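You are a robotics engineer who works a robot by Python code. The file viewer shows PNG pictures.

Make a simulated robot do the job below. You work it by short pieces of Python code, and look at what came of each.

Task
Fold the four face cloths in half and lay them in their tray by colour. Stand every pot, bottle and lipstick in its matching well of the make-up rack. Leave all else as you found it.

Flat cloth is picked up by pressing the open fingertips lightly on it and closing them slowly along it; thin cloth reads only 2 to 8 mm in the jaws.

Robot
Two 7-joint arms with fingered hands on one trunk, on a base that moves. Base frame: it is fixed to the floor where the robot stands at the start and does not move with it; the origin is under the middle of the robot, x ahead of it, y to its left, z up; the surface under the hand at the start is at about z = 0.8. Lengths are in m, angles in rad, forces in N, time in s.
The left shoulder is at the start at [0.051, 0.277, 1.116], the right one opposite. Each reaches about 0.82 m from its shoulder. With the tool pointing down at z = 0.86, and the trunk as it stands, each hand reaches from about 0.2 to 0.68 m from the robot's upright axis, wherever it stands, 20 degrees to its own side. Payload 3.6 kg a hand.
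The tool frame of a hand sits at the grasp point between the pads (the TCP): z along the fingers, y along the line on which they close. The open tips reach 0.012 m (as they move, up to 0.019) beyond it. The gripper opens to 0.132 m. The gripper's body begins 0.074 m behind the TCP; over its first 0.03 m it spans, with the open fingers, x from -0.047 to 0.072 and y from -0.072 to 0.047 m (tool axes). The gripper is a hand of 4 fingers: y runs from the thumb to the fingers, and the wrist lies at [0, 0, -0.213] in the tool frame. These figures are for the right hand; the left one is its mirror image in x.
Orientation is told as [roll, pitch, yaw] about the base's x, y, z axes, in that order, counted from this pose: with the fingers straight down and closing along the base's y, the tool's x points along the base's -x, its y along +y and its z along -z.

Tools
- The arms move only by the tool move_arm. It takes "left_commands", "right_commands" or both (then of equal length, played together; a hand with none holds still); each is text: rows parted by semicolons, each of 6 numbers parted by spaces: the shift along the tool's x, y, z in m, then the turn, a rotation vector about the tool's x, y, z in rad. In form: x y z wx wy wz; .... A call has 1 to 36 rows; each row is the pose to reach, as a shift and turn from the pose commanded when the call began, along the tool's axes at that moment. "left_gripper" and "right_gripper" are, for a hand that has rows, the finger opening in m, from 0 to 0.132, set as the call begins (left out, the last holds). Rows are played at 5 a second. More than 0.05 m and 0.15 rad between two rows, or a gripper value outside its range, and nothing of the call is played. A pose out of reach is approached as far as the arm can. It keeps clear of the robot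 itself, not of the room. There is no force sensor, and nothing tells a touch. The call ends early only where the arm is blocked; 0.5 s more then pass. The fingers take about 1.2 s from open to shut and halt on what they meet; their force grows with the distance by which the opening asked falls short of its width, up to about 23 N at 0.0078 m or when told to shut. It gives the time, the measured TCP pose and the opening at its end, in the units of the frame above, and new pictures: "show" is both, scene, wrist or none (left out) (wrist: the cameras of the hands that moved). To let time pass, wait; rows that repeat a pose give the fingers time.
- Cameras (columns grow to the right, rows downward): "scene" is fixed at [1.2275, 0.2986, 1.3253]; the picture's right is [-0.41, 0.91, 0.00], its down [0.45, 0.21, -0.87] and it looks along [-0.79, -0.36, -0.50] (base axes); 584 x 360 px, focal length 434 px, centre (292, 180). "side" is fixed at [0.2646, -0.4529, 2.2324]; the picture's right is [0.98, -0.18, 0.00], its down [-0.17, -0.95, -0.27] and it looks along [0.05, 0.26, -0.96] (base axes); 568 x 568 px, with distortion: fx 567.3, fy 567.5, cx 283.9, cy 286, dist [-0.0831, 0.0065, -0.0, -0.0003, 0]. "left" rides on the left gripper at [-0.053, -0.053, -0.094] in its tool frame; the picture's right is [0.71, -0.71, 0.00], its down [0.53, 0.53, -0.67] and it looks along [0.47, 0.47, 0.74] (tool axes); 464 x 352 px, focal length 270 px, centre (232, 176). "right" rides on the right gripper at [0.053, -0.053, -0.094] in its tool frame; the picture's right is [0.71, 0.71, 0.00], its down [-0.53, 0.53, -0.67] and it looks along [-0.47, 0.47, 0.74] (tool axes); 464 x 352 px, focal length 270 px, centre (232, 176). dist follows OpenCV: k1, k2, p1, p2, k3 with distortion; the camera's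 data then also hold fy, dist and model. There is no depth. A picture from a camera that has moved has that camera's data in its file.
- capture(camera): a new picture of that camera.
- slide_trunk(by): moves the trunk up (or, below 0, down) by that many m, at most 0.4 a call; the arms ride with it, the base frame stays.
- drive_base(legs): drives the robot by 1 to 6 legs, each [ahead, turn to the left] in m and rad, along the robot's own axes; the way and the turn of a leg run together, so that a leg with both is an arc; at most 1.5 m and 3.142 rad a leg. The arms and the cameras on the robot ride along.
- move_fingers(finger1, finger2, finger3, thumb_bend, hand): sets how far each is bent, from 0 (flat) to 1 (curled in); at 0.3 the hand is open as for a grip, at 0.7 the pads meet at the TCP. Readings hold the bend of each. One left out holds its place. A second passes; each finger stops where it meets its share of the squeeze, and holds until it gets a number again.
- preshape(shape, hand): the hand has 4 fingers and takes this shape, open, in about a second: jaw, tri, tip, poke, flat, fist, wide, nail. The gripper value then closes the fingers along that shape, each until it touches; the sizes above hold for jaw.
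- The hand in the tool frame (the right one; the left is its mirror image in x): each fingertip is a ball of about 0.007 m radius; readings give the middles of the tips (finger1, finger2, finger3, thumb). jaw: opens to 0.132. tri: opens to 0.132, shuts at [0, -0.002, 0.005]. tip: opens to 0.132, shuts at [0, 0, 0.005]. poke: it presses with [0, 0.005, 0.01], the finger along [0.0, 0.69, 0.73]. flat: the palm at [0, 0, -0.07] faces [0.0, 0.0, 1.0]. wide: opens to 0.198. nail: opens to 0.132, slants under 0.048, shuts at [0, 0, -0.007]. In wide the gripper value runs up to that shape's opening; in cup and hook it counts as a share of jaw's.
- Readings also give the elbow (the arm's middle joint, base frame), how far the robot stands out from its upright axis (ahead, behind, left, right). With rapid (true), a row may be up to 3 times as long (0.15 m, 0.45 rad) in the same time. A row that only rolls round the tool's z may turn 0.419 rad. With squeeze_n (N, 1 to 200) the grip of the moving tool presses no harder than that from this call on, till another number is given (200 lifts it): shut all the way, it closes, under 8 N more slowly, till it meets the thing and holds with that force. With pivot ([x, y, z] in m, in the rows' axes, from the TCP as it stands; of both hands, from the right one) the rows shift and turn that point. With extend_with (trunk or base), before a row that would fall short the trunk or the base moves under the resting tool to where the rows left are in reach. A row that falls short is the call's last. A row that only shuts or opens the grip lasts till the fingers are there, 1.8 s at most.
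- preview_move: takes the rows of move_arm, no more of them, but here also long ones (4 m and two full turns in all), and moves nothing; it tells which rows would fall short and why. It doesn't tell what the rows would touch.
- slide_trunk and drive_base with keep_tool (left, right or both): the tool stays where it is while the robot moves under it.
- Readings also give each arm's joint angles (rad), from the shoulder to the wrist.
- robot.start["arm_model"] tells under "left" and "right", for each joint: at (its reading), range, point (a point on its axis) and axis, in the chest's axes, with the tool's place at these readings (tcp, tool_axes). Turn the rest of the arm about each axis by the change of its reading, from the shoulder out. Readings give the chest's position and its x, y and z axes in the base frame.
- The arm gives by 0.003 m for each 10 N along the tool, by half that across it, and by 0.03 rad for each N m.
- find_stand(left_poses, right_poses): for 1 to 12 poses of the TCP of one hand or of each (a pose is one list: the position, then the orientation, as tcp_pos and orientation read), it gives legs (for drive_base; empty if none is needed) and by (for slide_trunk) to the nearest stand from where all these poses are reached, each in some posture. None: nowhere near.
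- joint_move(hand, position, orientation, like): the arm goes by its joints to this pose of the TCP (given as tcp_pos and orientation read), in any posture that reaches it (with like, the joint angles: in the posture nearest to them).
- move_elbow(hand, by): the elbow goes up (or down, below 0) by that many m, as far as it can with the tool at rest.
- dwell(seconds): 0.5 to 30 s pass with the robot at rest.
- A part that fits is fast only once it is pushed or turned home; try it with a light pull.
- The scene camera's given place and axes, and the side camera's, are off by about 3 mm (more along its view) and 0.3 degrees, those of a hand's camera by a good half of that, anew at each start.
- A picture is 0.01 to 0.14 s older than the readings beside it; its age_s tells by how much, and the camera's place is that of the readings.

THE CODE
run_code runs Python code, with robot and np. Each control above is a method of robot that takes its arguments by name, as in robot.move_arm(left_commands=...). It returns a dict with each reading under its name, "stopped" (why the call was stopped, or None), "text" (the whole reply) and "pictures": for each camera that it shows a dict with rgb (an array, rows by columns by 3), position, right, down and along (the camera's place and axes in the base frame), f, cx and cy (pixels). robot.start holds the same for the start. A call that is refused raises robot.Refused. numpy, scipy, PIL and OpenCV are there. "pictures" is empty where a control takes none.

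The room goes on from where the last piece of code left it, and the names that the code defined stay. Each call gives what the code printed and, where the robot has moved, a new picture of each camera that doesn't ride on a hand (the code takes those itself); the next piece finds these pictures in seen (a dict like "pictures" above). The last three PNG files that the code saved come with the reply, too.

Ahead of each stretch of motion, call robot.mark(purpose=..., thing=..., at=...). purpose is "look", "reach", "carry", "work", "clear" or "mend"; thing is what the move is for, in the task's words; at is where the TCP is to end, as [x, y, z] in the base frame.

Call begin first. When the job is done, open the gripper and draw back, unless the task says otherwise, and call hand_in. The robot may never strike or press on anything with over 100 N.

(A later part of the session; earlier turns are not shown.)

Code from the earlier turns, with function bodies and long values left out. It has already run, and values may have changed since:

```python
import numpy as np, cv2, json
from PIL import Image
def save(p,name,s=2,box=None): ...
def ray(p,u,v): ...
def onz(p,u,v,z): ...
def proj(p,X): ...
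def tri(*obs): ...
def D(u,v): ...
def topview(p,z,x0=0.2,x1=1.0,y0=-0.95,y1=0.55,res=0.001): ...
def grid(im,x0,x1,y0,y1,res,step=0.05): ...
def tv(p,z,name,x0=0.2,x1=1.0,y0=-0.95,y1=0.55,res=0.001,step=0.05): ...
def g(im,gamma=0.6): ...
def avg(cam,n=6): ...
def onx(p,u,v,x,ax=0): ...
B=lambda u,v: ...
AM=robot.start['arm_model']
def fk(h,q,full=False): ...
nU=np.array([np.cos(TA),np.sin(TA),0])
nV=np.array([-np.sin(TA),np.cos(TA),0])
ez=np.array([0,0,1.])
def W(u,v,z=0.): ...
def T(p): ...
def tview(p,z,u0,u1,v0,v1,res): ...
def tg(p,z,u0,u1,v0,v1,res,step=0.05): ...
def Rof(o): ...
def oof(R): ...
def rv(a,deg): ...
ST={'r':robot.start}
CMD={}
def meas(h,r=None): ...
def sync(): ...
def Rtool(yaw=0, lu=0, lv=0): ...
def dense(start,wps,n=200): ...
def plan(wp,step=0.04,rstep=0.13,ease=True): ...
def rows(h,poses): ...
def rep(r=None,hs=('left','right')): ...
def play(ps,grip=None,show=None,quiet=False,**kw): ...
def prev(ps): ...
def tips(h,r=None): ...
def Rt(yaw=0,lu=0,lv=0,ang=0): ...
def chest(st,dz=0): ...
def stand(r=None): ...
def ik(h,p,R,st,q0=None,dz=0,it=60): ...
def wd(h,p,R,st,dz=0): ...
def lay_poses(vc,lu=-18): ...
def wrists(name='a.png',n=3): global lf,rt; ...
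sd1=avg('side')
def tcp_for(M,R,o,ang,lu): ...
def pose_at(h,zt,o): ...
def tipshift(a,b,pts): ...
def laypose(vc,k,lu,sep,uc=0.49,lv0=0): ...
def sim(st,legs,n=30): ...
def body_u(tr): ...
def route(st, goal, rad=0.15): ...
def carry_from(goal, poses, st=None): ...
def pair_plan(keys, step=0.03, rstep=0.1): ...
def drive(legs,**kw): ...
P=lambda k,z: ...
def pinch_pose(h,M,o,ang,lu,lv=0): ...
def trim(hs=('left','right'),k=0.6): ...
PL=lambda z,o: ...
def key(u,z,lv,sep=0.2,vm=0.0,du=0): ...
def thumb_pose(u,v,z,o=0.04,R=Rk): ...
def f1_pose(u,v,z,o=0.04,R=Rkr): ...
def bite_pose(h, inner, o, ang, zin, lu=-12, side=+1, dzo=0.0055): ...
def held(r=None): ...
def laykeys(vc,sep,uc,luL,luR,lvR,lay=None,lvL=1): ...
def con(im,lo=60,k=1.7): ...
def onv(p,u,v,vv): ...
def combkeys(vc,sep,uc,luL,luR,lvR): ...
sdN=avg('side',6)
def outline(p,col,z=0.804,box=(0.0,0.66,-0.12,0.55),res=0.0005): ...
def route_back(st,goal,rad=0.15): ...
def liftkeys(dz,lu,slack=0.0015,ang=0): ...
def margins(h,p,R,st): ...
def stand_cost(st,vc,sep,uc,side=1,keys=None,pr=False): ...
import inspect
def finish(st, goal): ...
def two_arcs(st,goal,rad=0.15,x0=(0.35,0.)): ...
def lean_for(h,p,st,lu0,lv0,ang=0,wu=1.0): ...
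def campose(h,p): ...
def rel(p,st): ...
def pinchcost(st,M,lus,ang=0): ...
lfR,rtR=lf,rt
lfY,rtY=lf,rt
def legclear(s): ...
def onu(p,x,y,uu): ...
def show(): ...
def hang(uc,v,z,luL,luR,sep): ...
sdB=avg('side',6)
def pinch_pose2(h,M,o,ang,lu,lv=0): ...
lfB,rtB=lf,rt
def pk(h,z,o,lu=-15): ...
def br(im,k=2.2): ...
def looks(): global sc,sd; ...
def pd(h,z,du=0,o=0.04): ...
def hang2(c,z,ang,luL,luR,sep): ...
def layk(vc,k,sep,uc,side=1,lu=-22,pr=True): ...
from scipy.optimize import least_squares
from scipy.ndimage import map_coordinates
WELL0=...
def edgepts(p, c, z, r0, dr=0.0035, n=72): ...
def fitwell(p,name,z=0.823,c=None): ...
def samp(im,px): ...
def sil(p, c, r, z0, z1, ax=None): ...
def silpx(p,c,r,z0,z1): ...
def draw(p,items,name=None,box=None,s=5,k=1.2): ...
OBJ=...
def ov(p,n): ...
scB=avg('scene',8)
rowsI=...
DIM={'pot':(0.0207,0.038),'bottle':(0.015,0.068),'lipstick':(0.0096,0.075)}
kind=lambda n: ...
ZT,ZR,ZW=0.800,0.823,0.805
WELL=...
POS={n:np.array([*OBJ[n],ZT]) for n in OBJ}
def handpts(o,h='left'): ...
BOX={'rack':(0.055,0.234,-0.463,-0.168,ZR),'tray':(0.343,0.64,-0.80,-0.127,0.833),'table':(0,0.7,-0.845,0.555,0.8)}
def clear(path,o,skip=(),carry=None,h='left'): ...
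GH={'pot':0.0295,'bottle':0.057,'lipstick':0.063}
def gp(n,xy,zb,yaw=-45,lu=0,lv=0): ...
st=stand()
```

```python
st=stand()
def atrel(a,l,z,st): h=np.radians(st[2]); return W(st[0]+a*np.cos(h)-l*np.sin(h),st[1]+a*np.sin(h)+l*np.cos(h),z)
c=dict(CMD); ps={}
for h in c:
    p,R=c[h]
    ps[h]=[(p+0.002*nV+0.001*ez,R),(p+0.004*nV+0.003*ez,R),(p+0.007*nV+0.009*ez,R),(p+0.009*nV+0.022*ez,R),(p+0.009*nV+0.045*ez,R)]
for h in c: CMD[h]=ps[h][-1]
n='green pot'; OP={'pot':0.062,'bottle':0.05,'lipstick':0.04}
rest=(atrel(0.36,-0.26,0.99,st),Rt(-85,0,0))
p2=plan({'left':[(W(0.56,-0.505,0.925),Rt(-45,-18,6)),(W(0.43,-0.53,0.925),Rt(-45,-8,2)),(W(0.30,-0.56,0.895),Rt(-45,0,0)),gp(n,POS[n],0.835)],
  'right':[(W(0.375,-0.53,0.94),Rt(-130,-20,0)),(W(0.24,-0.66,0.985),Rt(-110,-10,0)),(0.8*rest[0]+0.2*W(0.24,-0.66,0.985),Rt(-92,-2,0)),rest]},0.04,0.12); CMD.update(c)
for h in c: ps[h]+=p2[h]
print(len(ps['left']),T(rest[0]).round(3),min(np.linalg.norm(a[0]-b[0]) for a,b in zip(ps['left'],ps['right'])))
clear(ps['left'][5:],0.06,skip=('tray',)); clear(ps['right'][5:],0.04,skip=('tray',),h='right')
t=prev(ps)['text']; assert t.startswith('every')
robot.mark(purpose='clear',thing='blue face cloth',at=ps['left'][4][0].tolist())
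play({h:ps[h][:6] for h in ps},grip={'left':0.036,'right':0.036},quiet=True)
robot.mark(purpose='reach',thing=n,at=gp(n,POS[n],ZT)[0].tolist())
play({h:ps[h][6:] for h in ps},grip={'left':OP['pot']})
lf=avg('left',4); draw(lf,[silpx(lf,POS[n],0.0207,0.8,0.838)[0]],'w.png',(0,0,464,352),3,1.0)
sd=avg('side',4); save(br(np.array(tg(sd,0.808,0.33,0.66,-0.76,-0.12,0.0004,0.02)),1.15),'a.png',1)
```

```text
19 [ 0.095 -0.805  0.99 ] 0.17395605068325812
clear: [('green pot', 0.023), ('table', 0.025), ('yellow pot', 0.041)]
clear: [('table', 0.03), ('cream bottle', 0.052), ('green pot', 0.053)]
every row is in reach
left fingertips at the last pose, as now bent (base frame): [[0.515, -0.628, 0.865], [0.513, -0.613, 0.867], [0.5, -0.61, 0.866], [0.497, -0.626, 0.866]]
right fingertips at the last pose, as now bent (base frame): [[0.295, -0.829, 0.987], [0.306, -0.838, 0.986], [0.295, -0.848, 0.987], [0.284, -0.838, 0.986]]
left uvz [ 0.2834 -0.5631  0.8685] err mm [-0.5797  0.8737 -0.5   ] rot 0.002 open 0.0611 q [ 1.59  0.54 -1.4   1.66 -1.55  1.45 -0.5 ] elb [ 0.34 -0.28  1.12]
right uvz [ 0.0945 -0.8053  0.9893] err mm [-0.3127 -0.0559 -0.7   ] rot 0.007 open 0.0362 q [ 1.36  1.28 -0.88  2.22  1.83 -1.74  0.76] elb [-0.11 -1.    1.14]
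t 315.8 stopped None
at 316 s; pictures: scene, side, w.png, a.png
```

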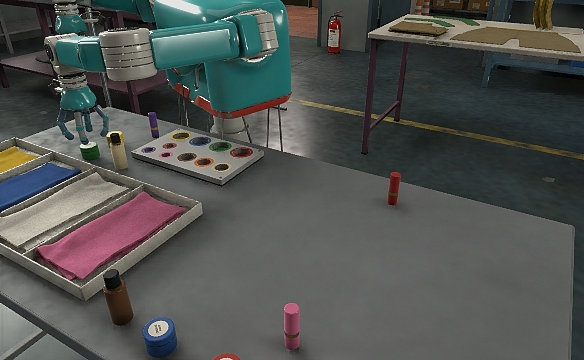

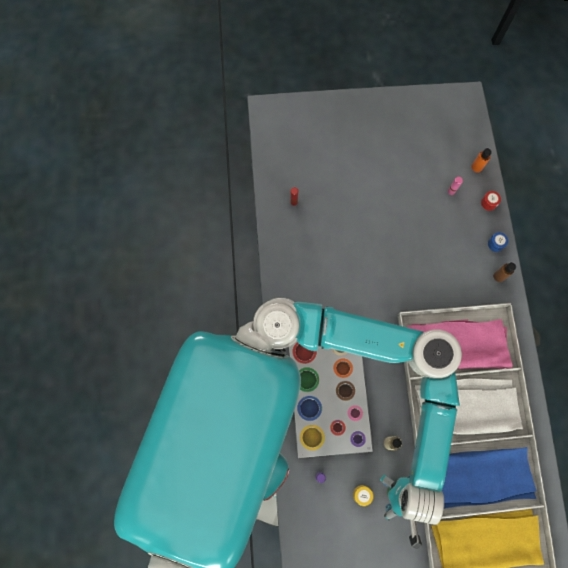

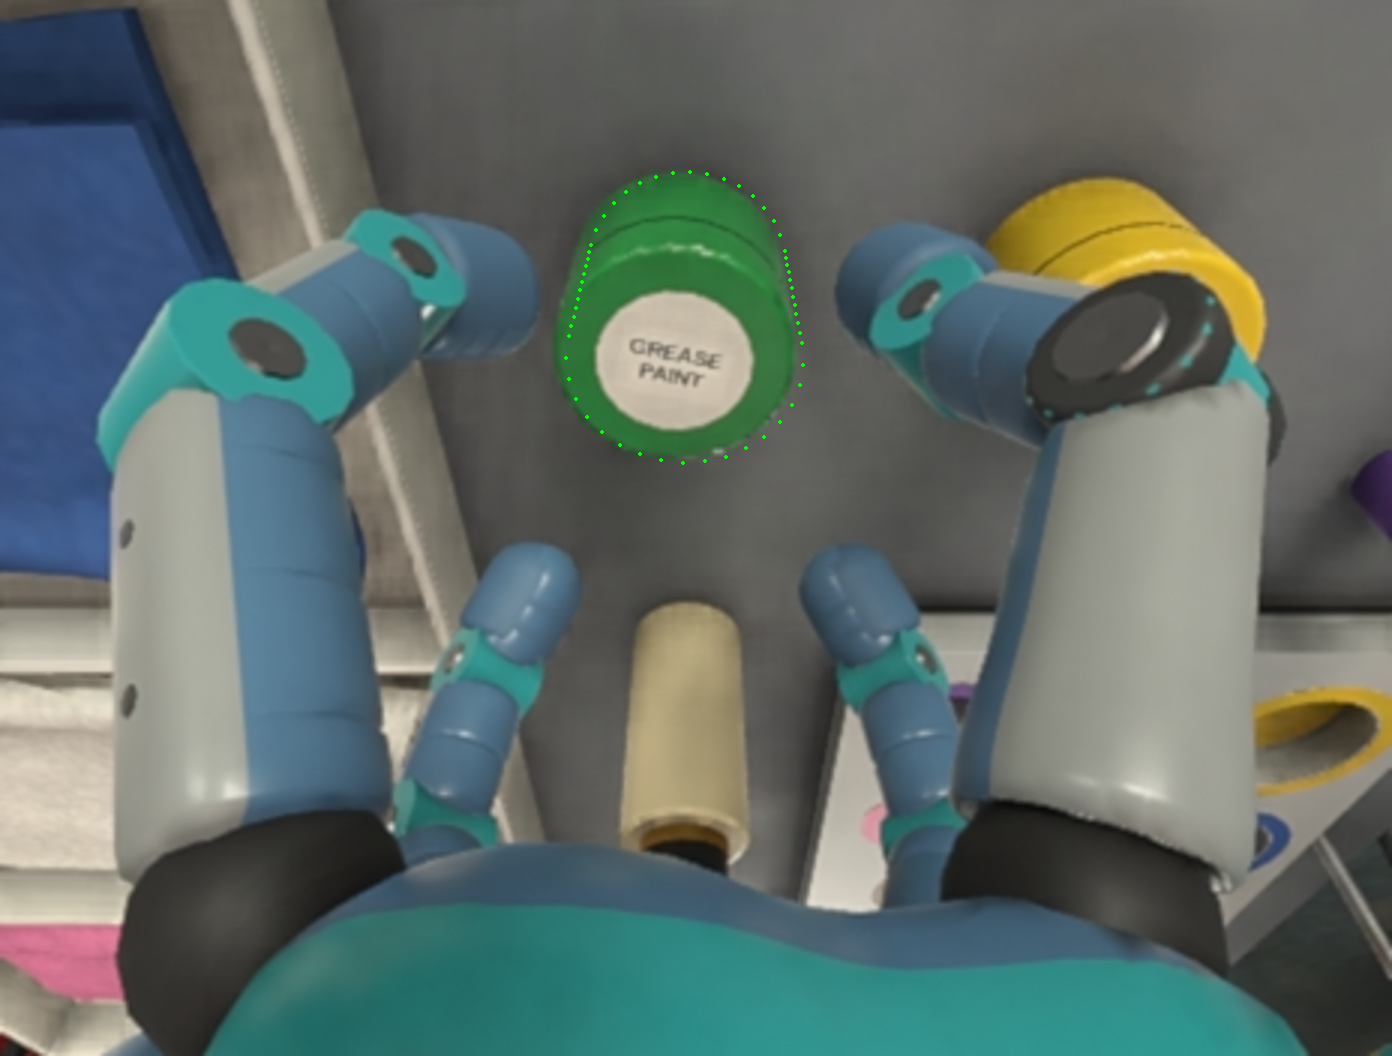

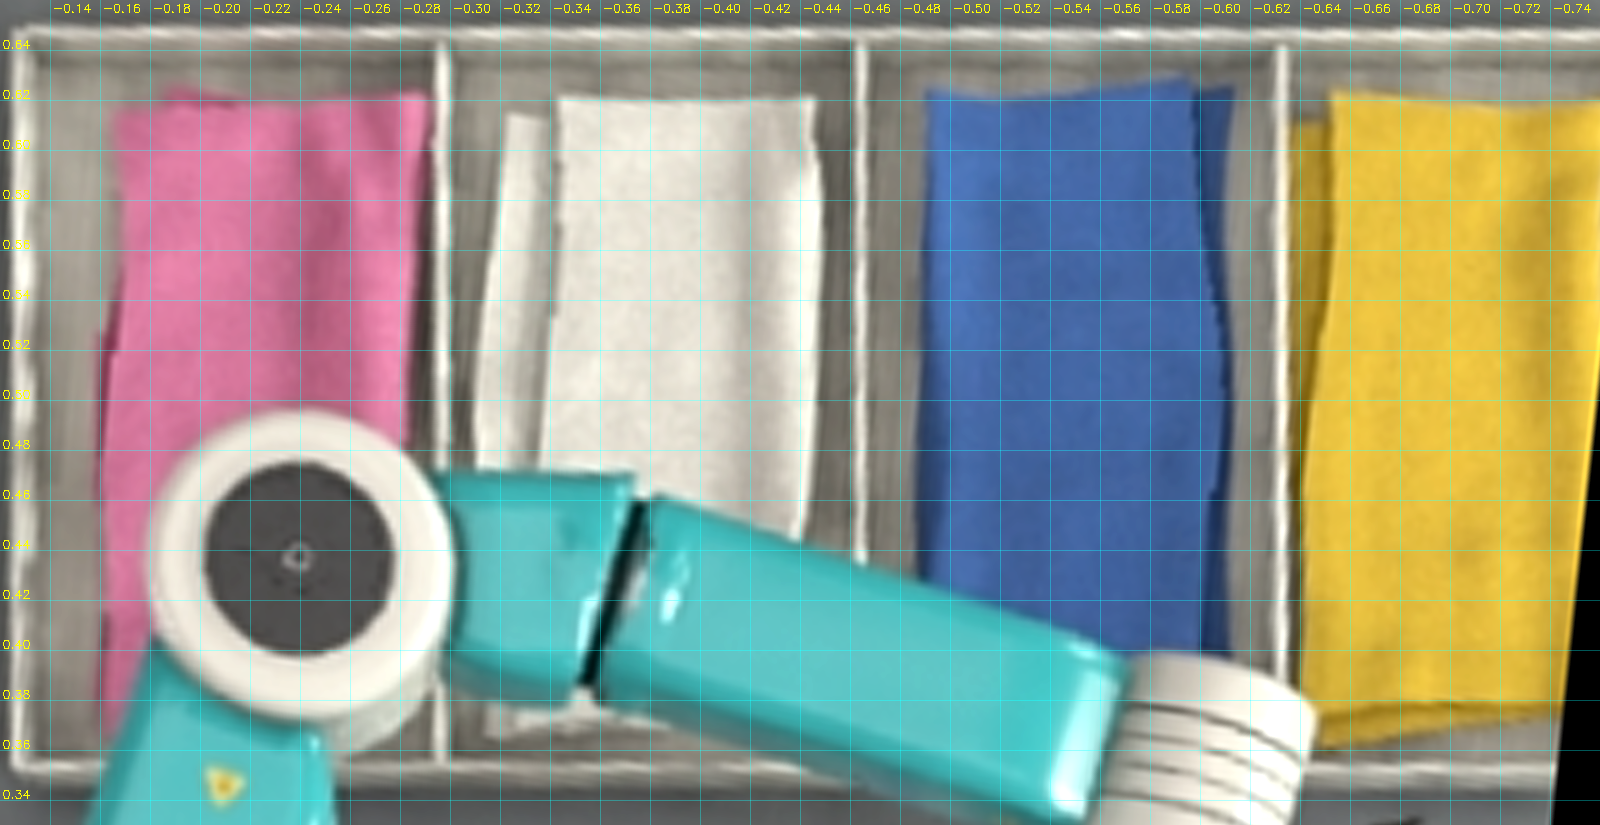

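```python
def fmask(p,h,o,px,pad=0.002):
    q,R=campose(h,p); pts=handpts(o,h)[:-3]; X=q+pts[:,:3]@R.T; uv=proj(p,X); d=(X-np.array(p['position']))@np.array(p['along'])
    ok=d>0.01; rad=p['f']*(pts[:,3]+pad)/np.maximum(d,0.01)
    return ((np.linalg.norm(px[:,None]-uv[None,ok],axis=2)<rad[ok]).any(1))|(px[:,1]>280)
def fitcyl(p,n,c,zb=ZT,o=None,h='left',free=False,name='w.png',zmin=None,zmax=None,ax=(0,0)):
    r,H=DIM[kind(n)]; im=p['rgb'].astype(float); x=np.array([c[0],c[1],r,0.0])
    for it,w in enumerate((9,5,4)):
        px,S=silpx(p,x,x[2],zb+x[3],zb+x[3]+H-0.0007); t=np.roll(px,-1,0)-np.roll(px,1,0); nr=np.c_[t[:,1],-t[:,0]]; nr/=np.linalg.norm(nr,axis=1)[:,None]+1e-9
        nr*=np.sign(((px-px.mean(0))*nr).sum(1))[:,None]; s=np.arange(-w,w+0.01,0.25)
        pr=samp(im,px[:,None]+s[None,:,None]*nr[:,None]); ch=pr/pr.sum(2,keepdims=True)
        use=(px[:,0]>3)&(px[:,0]<461)&(px[:,1]>3)
        if o: use&=~fmask(p,h,o,px)
        if kind(n)=='bottle': use&=S[:,1]<zb+x[3]+H-0.004
        if zmin: use&=S[:,1]>zmin
        if zmax: use&=S[:,1]<zmax
        ref=np.median(ch[use,:6].reshape(-1,3),0); E=np.full(len(px),np.nan)
        for i in np.where(use)[0]:
            ci,co=pr[i,:4].mean(0),pr[i,-4:].mean(0)
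            if np.linalg.norm(ch[i,:4].mean(0)-ref)>0.12 or np.linalg.norm(ch[i,-4:].mean(0)-ref)<0.035: continue
            f=lambda v:v-v.mean(-1,keepdims=True)*0.75
            tt=f(pr[i]-ci)@f(co-ci)/(f(co-ci)@f(co-ci)); gk=np.convolve(np.gradient(tt),np.ones(5)/5,'same'); j=np.argmax(gk[3:-3])+3
            ww=np.clip(gk[j-3:j+4],0,None)**2; E[i]=(s[j-3:j+4]*ww).sum()/ww.sum()
        ok=~np.isnan(E); tgt=px+E[:,None]*nr; S0=S-[0,x[3]]
        def res(y):
            y=np.r_[y,x[len(y):]]; q=proj(p,W(y[0]+y[2]*np.cos(S0[:,0]),y[1]+y[2]*np.sin(S0[:,0]),S0[:,1]+y[3])); return ((q-tgt)*nr).sum(1)[ok]
        so=least_squares(res,x[:{False:2,True:3,'z':4}[free]],loss='soft_l1',f_scale=0.4,x_scale=1e-3); x[:len(so.x)]=so.x
    if name: draw(p,[silpx(p,x,x[2],zb+x[3],zb+x[3]+H)[0]],name,k=1.1)
    print(n,'fit',x.round(4),'n',ok.sum(),'mad px',round(float(np.median(np.abs(so.fun))),2)); return x
fitcyl(lf,n,POS[n],o=0.061,free=True); fitcyl(lf,n,POS[n],o=0.061,free='z'); x=fitcyl(lf,n,POS[n],o=0.061)
fitcyl(lf,'cream bottle',POS['cream bottle'],o=0.061,free=True,name='a.png');
```

```text
green pot fit [ 0.2857 -0.5644  0.0209  0.    ] n 51 mad px 0.63
green pot fit [ 0.2864 -0.5528  0.0246 -0.0209] n 49 mad px 0.18
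green pot fit [ 0.2857 -0.5643  0.0207  0.    ] n 51 mad px 0.76
cream bottle fit [ 0.2847 -0.4462  0.016   0.    ] n 37 mad px 0.08
at 316 s; pictures: w.png, a.png
```

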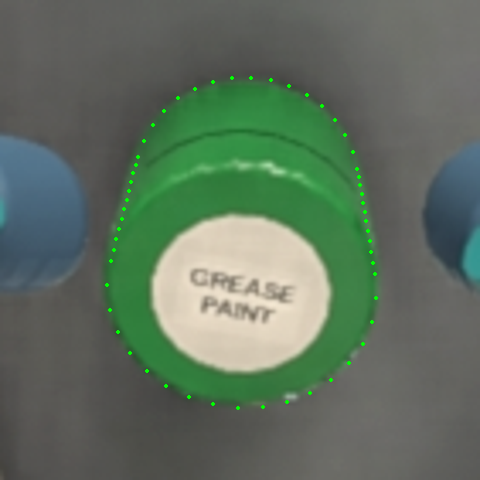

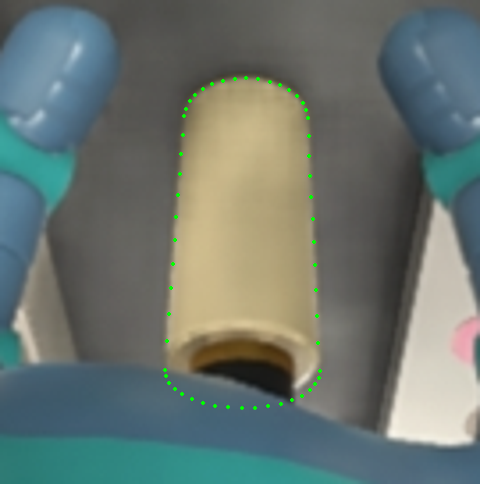

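```python
DIM={'pot':(0.0215,0.038),'bottle':(0.016,0.068),'lipstick':(0.0098,0.075)}
POS[n][:2]=(0.2857,-0.5640); POS['cream bottle'][:2]=(0.2847,-0.4462)
def tipc(h='left',r=None):
    r=r or ST['r']; t=np.array(r[h+'_fingertips']); 
    return np.array([(t[0,0]+t[2,0])/2,(t[1,1]+t[3,1])/2,t[:,2].mean()]),np.array([abs(t[0,0]-t[2,0]),abs(t[1,1]-t[3,1])])/2
def grasp(n,yaw=-45,sq=10):
    trim(('left',),0.5); tgt=gp(n,POS[n],ZT,yaw)
    p0=CMD['left'][0]; mid=(np.r_[tgt[0][:2],p0[2]-0.35*(p0[2]-tgt[0][2])],tgt[1])
    ps=plan({'left':[mid,tgt]},0.016)
    play(ps,quiet=True)
    r=play({'left':[tgt]},grip={'left':0.0},squeeze_n=sq); print('tips',r['left_fingertips'],tipc())
grasp(n)
lf=avg('left',4); x=fitcyl(lf,n,POS[n],o=0.042,free=True,name='a.png'); save(lf,'w.png',3)
q,R=campose('left',lf); print('pot in tool frame by camera',(R.T@(W(x[0],x[1],0.83)-q)).round(4))
```

```text
left uvz [ 0.2863 -0.5648  0.8354] err mm [ 0.6056 -0.8482  1.4   ] rot 0.002 open 0.0376 q [ 1.54  0.52 -1.43  1.63 -1.6   1.4  -0.51] elb [ 0.34 -0.28  1.1 ]
t 318.2 stopped None
tips [[-0.0251, -0.0002, 0.0046], [-0.0001, 0.0276, 0.0051], [0.0267, -0.0007, 0.0053], [0.0002, -0.0255, 0.0058]] (array([0.0008, 0.0011, 0.0052]), array([0.0259, 0.0265]))
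green pot fit [ 0.2868 -0.5635  0.0205  0.    ] n 24 mad px 0.68
pot in tool frame by camera [0.0004 0.0027 0.0051]
at 318 s; pictures: scene, side, a.png, w.png
```

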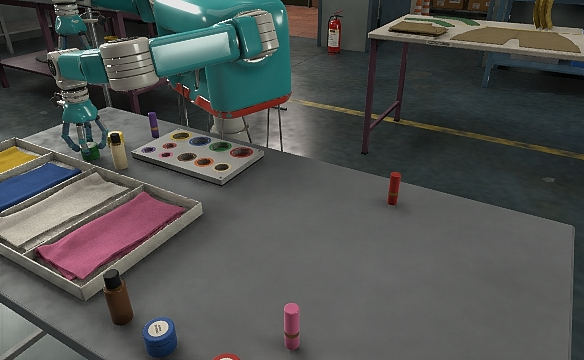

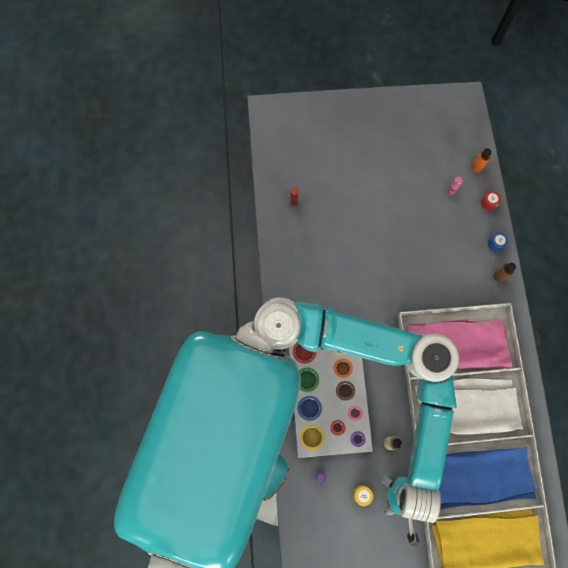

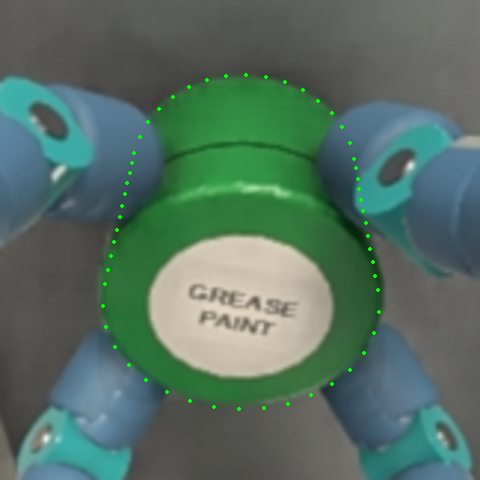

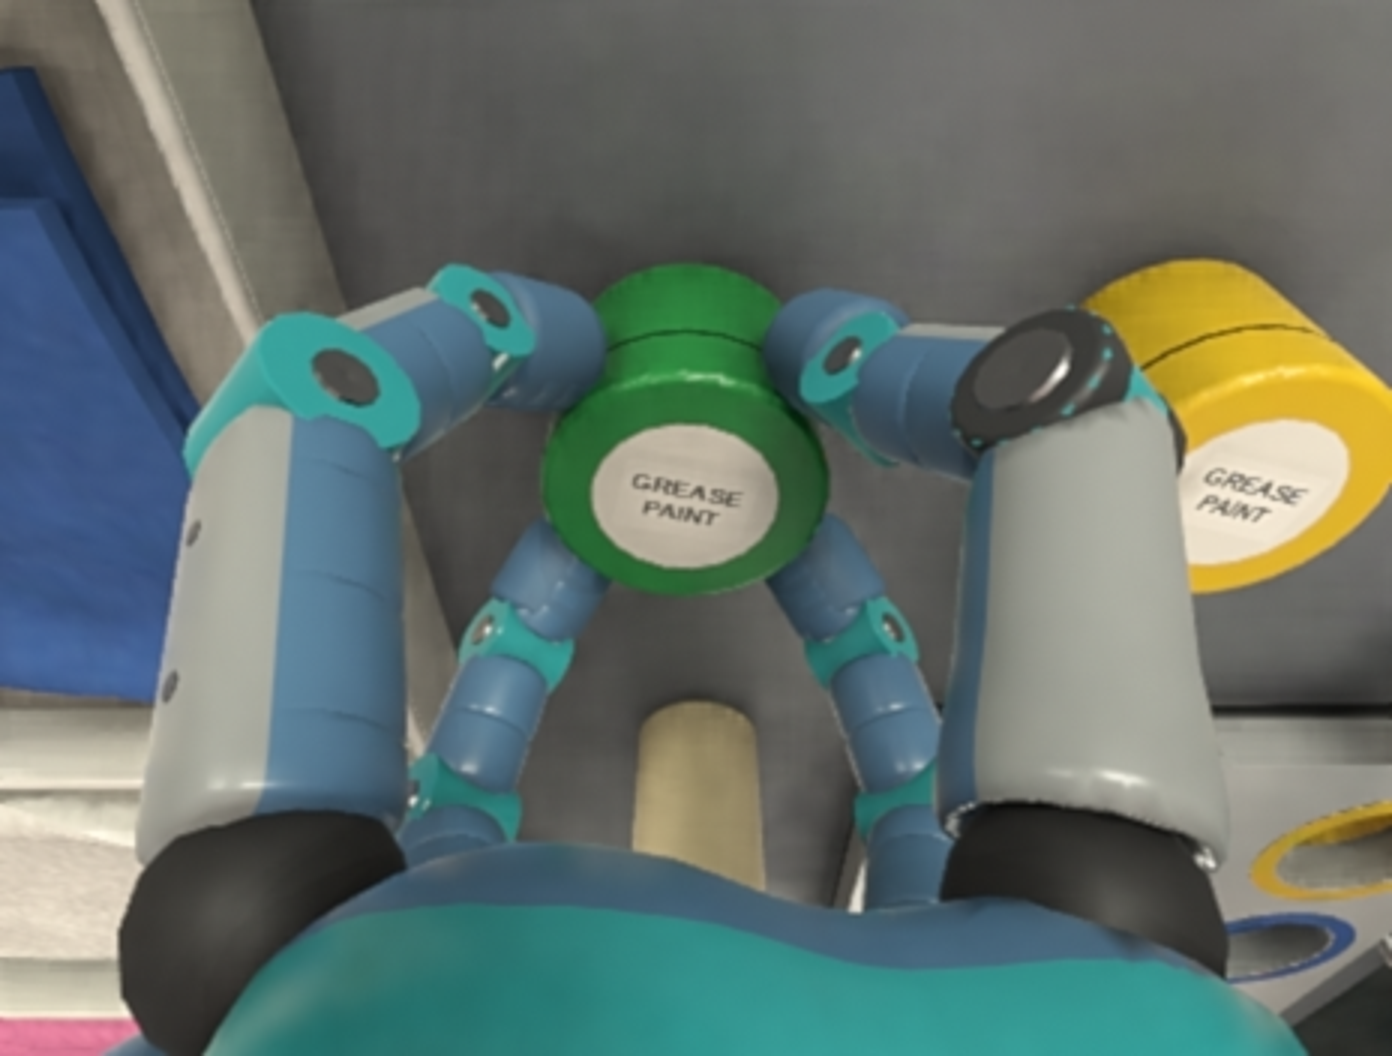

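```python
GRIP={'off':tipc()[0],'z':float(meas('left')[0][2]*0.5+CMD['left'][0][2]*0.5)}; print(GRIP)
RO={'pot':0.0296,'bottle':0.0237,'lipstick':0.0183}
def ringpx(p,c,z,r0,dr=0.0035,n=72,o=None,h='left',inner=False):
    im=p['rgb'].astype(float); a=np.linspace(0,2*np.pi,n,endpoint=False); rs=np.linspace(r0-dr,r0+dr+0.001,41)
    PX=proj(p,W(c[0]+rs[None]*np.cos(a)[:,None],c[1]+rs[None]*np.sin(a)[:,None],np.full((n,41),z))); C=samp(im,PX); out=[]
    bad=fmask(p,h,o,PX[:,18]) if o else np.zeros(n,bool)
    for k in range(n):
        px,col=PX[k],C[k]
        if bad[k] or px.min()<1 or px[:,0].max()>im.shape[1]-2 or px[:,1].max()>im.shape[0]-2: continue
        ci,co=col[:6].mean(0),col[-5:].mean(0)
        if co.min()<70 or co.max()-co.min()>0.22*co.max() or np.linalg.norm(ci-co)<25 or ci.max()-ci.min()<18: continue
        t=(col-ci)@(co-ci)/((co-ci)@(co-ci)); i=np.argmax(t>0.5)
        if i<2 or t[i:].min()<0.4: continue
        f=(0.5-t[i-1])/(t[i]-t[i-1]); out.append(px[i-1]+f*(px[i]-px[i-1]))
    return np.array(out).reshape(-1,2)
def onzs(p,PX,z): return np.array([T(onz(p,x,y,z))[:2] for x,y in PX]).reshape(-1,2)
def ringfit(p,n,z=ZR,c=None,o=None,fixr=False):
    c=np.array(WELL[n] if c is None else c); r0=RO[kind(n)]
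    for it in range(3):
        P=onzs(p,ringpx(p,c,z,r0,o=o),z)
        if len(P)<12: return None
        so=least_squares(lambda x:np.append(np.hypot(*(P-x[:2]).T)-x[2],(30 if fixr else 1)*(x[2]-r0)),[*c,r0],loss='soft_l1',f_scale=0.0002); c=so.x[:2]
    return so.x,len(P),float(np.std(so.fun))
for nm,p,d in (('sd1',sd1,(0.003,0)),('sdN',sdN,(0.003,0)),('lfR',lfR,(0,-0.0015)),('rtR',rtR,(-0.001,0.005))):
    A=[];B=[]
    for k in WELL:
        f=ringfit(p,k,c=np.array(WELL[k])+d)
        if f and f[1]>30 and f[2]<0.0006: A.append(WELL[k]);B.append(f[0][:2]); print(nm,k,f[0].round(4),f[1],round(f[2]*1000,2))
    if len(A)>2:
        A=np.array(A)@[1,1j];B=np.array(B)@[1,1j]; s=((B-B.mean())*np.conj(A-A.mean())).sum()/(abs(A-A.mean())**2).sum()
        print('  scale',round(abs(s),4),'rot',round(np.degrees(np.angle(s)),2),'shift',np.round(B.mean()-A.mean(),4),'cam',T(np.array(p['position'])).round(3))
```

```text
{'off': array([0.0008, 0.0011, 0.0052]), 'z': 0.8347}
sd1 green pot [ 0.097  -0.278   0.0302] 72 0.17
sd1 blue pot [ 0.0968 -0.3481  0.0301] 72 0.15
sd1 yellow pot [ 0.0967 -0.418   0.0304] 72 0.15
sd1 orange bottle [ 0.189  -0.2572  0.0243] 72 0.15
sd1 brown bottle [ 0.1888 -0.3131  0.0241] 72 0.17
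sd1 pink lipstick [ 0.2066 -0.3691  0.0189] 72 0.14
sd1 red lipstick [ 0.1607 -0.4002  0.0187] 72 0.15
sd1 purple lipstick [ 0.2066 -0.4311  0.0186] 72 0.21
  scale 1.0208 rot -0.24 shift (0.0048+0.0016j) cam [ 0.027 -0.424  2.232]
sdN red pot [ 0.0973 -0.2081  0.03  ] 41 0.22
sdN green pot [ 0.097  -0.278   0.0302] 72 0.17
sdN blue pot [ 0.0968 -0.348   0.0301] 72 0.14
sdN yellow pot [ 0.0968 -0.418   0.0304] 72 0.15
sdN orange bottle [ 0.189  -0.2572  0.0243] 72 0.15
sdN brown bottle [ 0.1888 -0.3131  0.0241] 72 0.17
sdN pink lipstick [ 0.2066 -0.3692  0.0188] 72 0.15
sdN red lipstick [ 0.1607 -0.4002  0.0186] 72 0.14
sdN purple lipstick [ 0.2066 -0.4311  0.0186] 72 0.21
  scale 1.0212 rot -0.23 shift (0.0047+0.0019j) cam [ 0.027 -0.424  2.232]
lfR blue pot [ 0.0936 -0.3508  0.0294] 72 0.09
lfR yellow pot [ 0.0938 -0.4194  0.0294] 58 0.08
lfR orange bottle [ 0.1837 -0.2612  0.0237] 50 0.16
lfR brown bottle [ 0.1837 -0.3161  0.0235] 72 0.12
lfR pink lipstick [ 0.2014 -0.3708  0.0183] 32 0.37
lfR red lipstick [ 0.1565 -0.4014  0.0181] 35 0.08
lfR purple lipstick [ 0.2015 -0.4314  0.0182] 32 0.13
  scale 1.0001 rot 0.03 shift (0.0005-0.0007j) cam [-0.061 -0.316  1.051]
rtR green pot [ 0.0923 -0.2752  0.0296] 38 0.11
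rtR blue pot [ 0.0922 -0.3441  0.0295] 72 0.1
rtR yellow pot [ 0.0921 -0.4135  0.0299] 39 0.11
rtR cream bottle [ 0.1833 -0.2001  0.0245] 48 0.55
rtR pink lipstick [ 0.2003 -0.3647  0.0185] 72 0.25
rtR red lipstick [ 0.1553 -0.3954  0.0182] 72 0.1
rtR purple lipstick [ 0.2006 -0.426   0.0183] 49 0.3
  scale 1.0041 rot -0.22 shift (-0.0007+0.0054j) cam [-0.15  -0.18   1.052]
at 318 s; pictures: none, as the robot has not moved
```

```python
ZR,ZW=0.8185,0.804; RO={'pot':0.0301,'bottle':0.0241,'lipstick':0.0186}; BOX['rack']=(0.057,0.240,-0.465,-0.163,ZR); DIM['lipstick']=(0.01,0.075)
WELL.update({'red pot':(0.0975,-0.2074),'green pot':(0.0972,-0.2776),'blue pot':(0.0970,-0.3478),'yellow pot':(0.0969,-0.4180),'cream bottle':(0.1897,-0.2006),'orange bottle':(0.1895,-0.2567),'brown bottle':(0.1893,-0.3128),'pink lipstick':(0.2072,-0.3690),'red lipstick':(0.1611,-0.4001),'purple lipstick':(0.2072,-0.4311)})
for k in WELL: WELL[k]=np.array(WELL[k])+[-0.0003,-0.001]
st=stand(); goal=sim(st,[[-0.18,0]])[-1]; print(goal)
n='green pot'
robot.mark(purpose='carry',thing=n,at=gp(n,WELL[n],ZW)[0].tolist())
p,R=CMD['left']
ps=plan({'left':[(p+0.03*ez,R),(p+0.072*ez-0.012*nU+0.004*nV,R)]},0.03); clear(ps['left'],0.042,skip=(n,'table'),carry=(n,0.0347))
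play(ps,quiet=True)
drive([[-0.18,0.0]]); print(T(CMD['left'][0]),ST['r']['left_opening'],tipc())
POS[n][2]=-1
lf=avg('left',3); save(lf,'w.png',3)
```

```text
[ -0.291   -0.3467 -24.2084]
clear: [('tray', 0.023), ('yellow pot', 0.033), ('cream bottle', 0.062)]
stand [ -0.2908  -0.347  -24.0365] stopped None t 321.5 chest [-0.0333, -0.3505, 1.0909]
[ 0.1112 -0.4847  0.9083] 0.0371 (array([0.0008, 0.0011, 0.0049]), array([0.0259, 0.0265]))
at 322 s; pictures: scene, side, w.png
```

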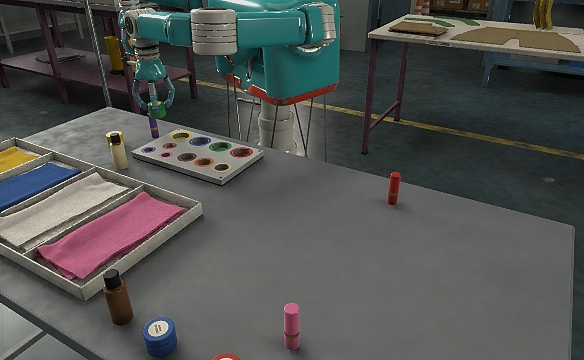

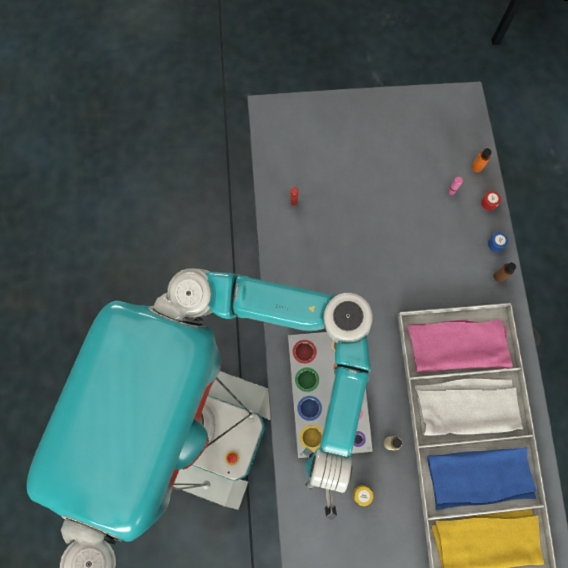

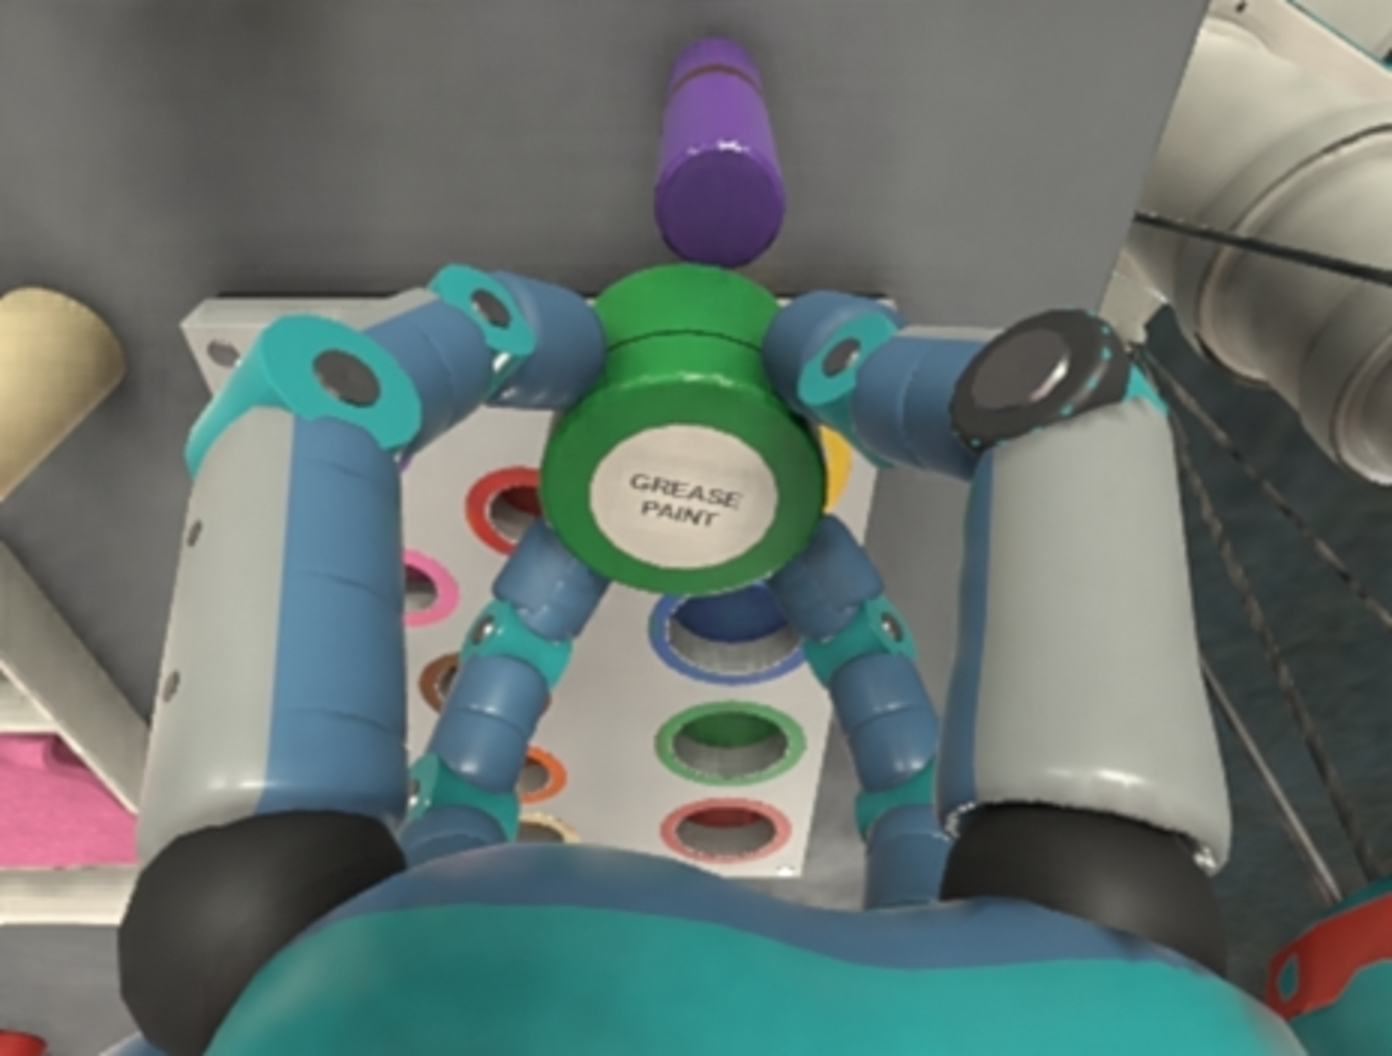

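```python
k='purple lipstick'
x=fitcyl(lf,k,(0.1035,-0.511),o=0.042,free=True,name='a.png')
for H in (0.068,0.07,0.072,0.075):
    DIM['lipstick']=(0.01,H); fitcyl(lf,k,(0.1035,-0.511),o=0.042,free=True,name=None)
for p in (sdB,):
    print(T(onz(p,320.8,478.3,0.872)))
sc=avg('scene',6); save(np.concatenate([br(scB['rgb'],1.4)[90:145,130:185],br(sc['rgb'],1.4)[90:145,130:185]],1),'b.png',14)
```

```text
purple lipstick fit [ 0.107  -0.5127  0.0098  0.    ] n 56 mad px 0.65
purple lipstick fit [ 0.1069 -0.5111  0.0106  0.    ] n 56 mad px 0.28
purple lipstick fit [ 0.1069 -0.5115  0.0104  0.    ] n 56 mad px 0.23
purple lipstick fit [ 0.107  -0.512   0.0102  0.    ] n 56 mad px 0.3
purple lipstick fit [ 0.107  -0.5127  0.0098  0.    ] n 56 mad px 0.65
[ 0.1052 -0.5111  0.872 ]
at 322 s; pictures: a.png, b.png
```

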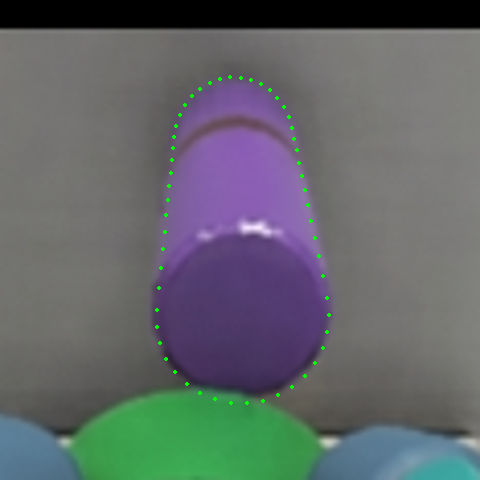

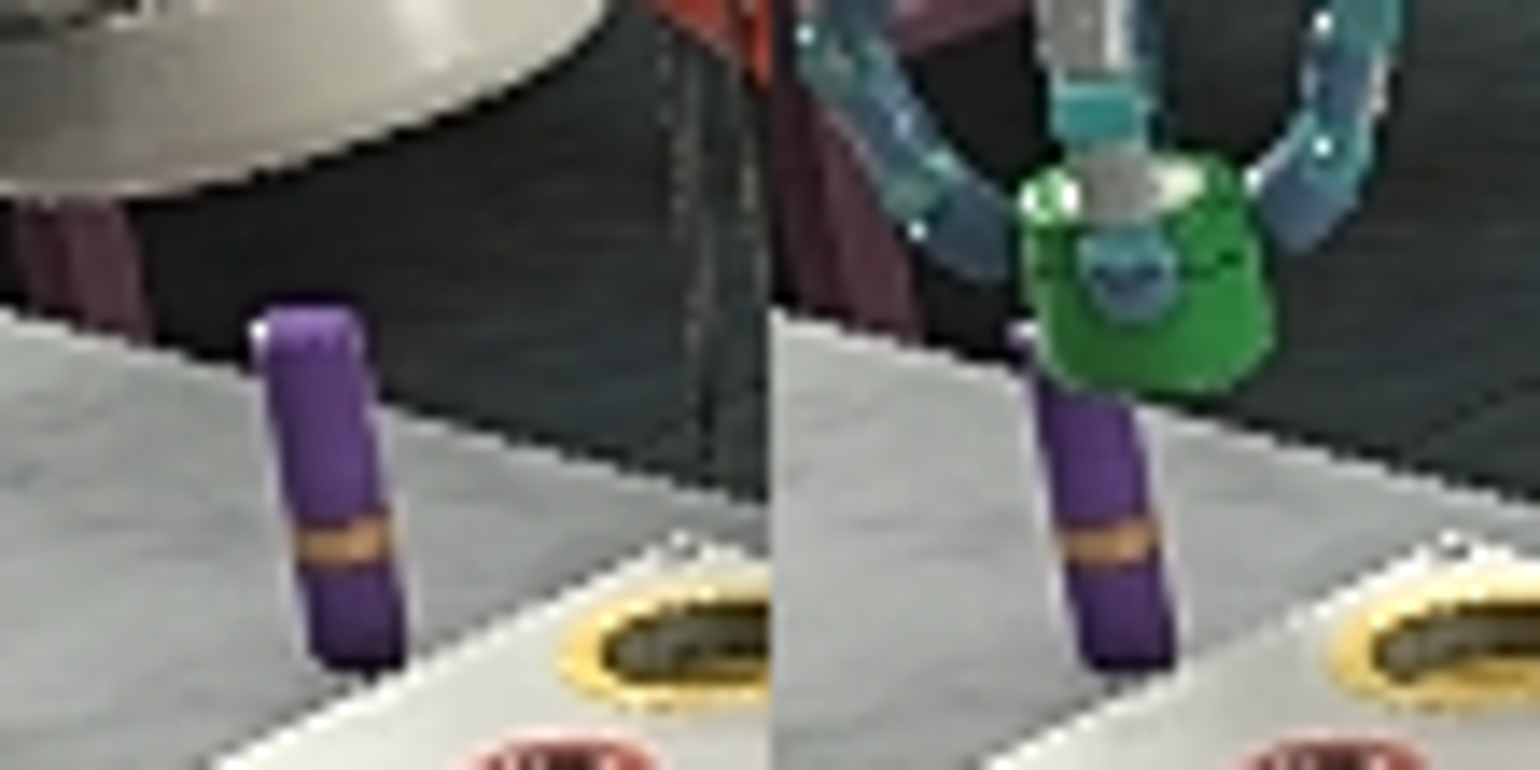

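```python
DIM['lipstick']=(0.0102,0.074); POS[k][:2]=(0.1062,-0.5112)
def hp(n,xy,zb,yaw=-45):
    # pose that puts the held thing's foot at xy, zb
    R=Rt(yaw); off=R@np.r_[GRIP['off'][:2],0]; return (W(xy[0],xy[1],zb+GRIP['z']-ZT)-off,R)
p,R=CMD['left']; w=WELL[n]
ps=plan({'left':[(p+0.02*nV+0.003*ez,R),hp(n,w+[0,-0.045],0.858),hp(n,w,0.838),hp(n,w,ZR+0.008)]},0.04)
clear(ps['left'][1:],0.042,skip=(n,),carry=(n,GRIP['z']-ZT)); t=prev(ps)['text']; assert t.startswith('every')
play(ps)
def wellcheck(n,o,name='w.png'):
    global lf
    lf=avg('left',5); r,H=DIM[kind(n)]; p,R=meas('left'); q,Rq=campose('left',lf); zb=p[2]-(GRIP['z']-ZT)
    c=T(p+R@np.r_[GRIP['off'][:2],GRIP['z']-ZT])
    x=fitcyl(lf,n,c,zb=zb,o=o,name=None,zmax=zb+0.02)
    f=ringfit(lf,n,o=o,fixr=True); print('foot by touch',c.round(4),'by camera',x[:2].round(4),'well map',WELL[n].round(4),'seen',None if f is None else (f[0].round(4),f[1],round(f[2]*1000,2)))
    oth=[(k,ringfit(lf,k,o=o,fixr=True)) for k in WELL if k!=n and not (POS[k][2]==ZW)]
    print([(k,((f_[0][:2]-WELL[k])*1000).round(1).tolist(),f_[1]) for k,f_ in oth if f_ and f_[1]>22 and f_[2]<0.0005])
    a=np.linspace(0,2*np.pi,60); cw=WELL[n] if f is None else f[0][:2]
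    it=[silpx(lf,x,r,zb,zb+H)[0]]+[proj(lf,W(cw[0]+rr*np.cos(a),cw[1]+rr*np.sin(a),np.full(60,ZR))) for rr in (RO[kind(n)],)]
    draw(lf,it,name,(112,20,352,220),6,1.1)
    return x[:2],cw
fx,cw=wellcheck(n,0.042); print('error mm',((cw-fx)*1000).round(1))
```

```text
clear: [('rack', 0.008), ('purple lipstick', 0.014), ('table', 0.026)]
every row is in reach
left fingertips at the last pose, as now bent (base frame): [[0.364, -0.336, 0.855], [0.369, -0.298, 0.855], [0.331, -0.295, 0.855], [0.328, -0.332, 0.855]]
left uvz [ 0.0963 -0.2797  0.8615] err mm [-0.3772  0.2031  0.3   ] rot 0.004 open 0.0371 q [ 1.39  1.18 -1.36  2.37 -1.63  1.4  -0.44] elb [ 0.16 -0.    1.13]
t 323.4 stopped None
green pot fit [ 0.0976 -0.2759  0.0215  0.    ] n 10 mad px 0.17
foot by touch [ 0.0966 -0.2784  0.8268] by camera [ 0.0976 -0.2759] well map [ 0.0969 -0.2786] seen (array([ 0.0956, -0.2793,  0.0301]), 29, 0.9)
[('brown bottle', [-3.6, -0.9], 26)]
error mm [-2.  -3.5]
at 323 s; pictures: scene, side, w.png
```

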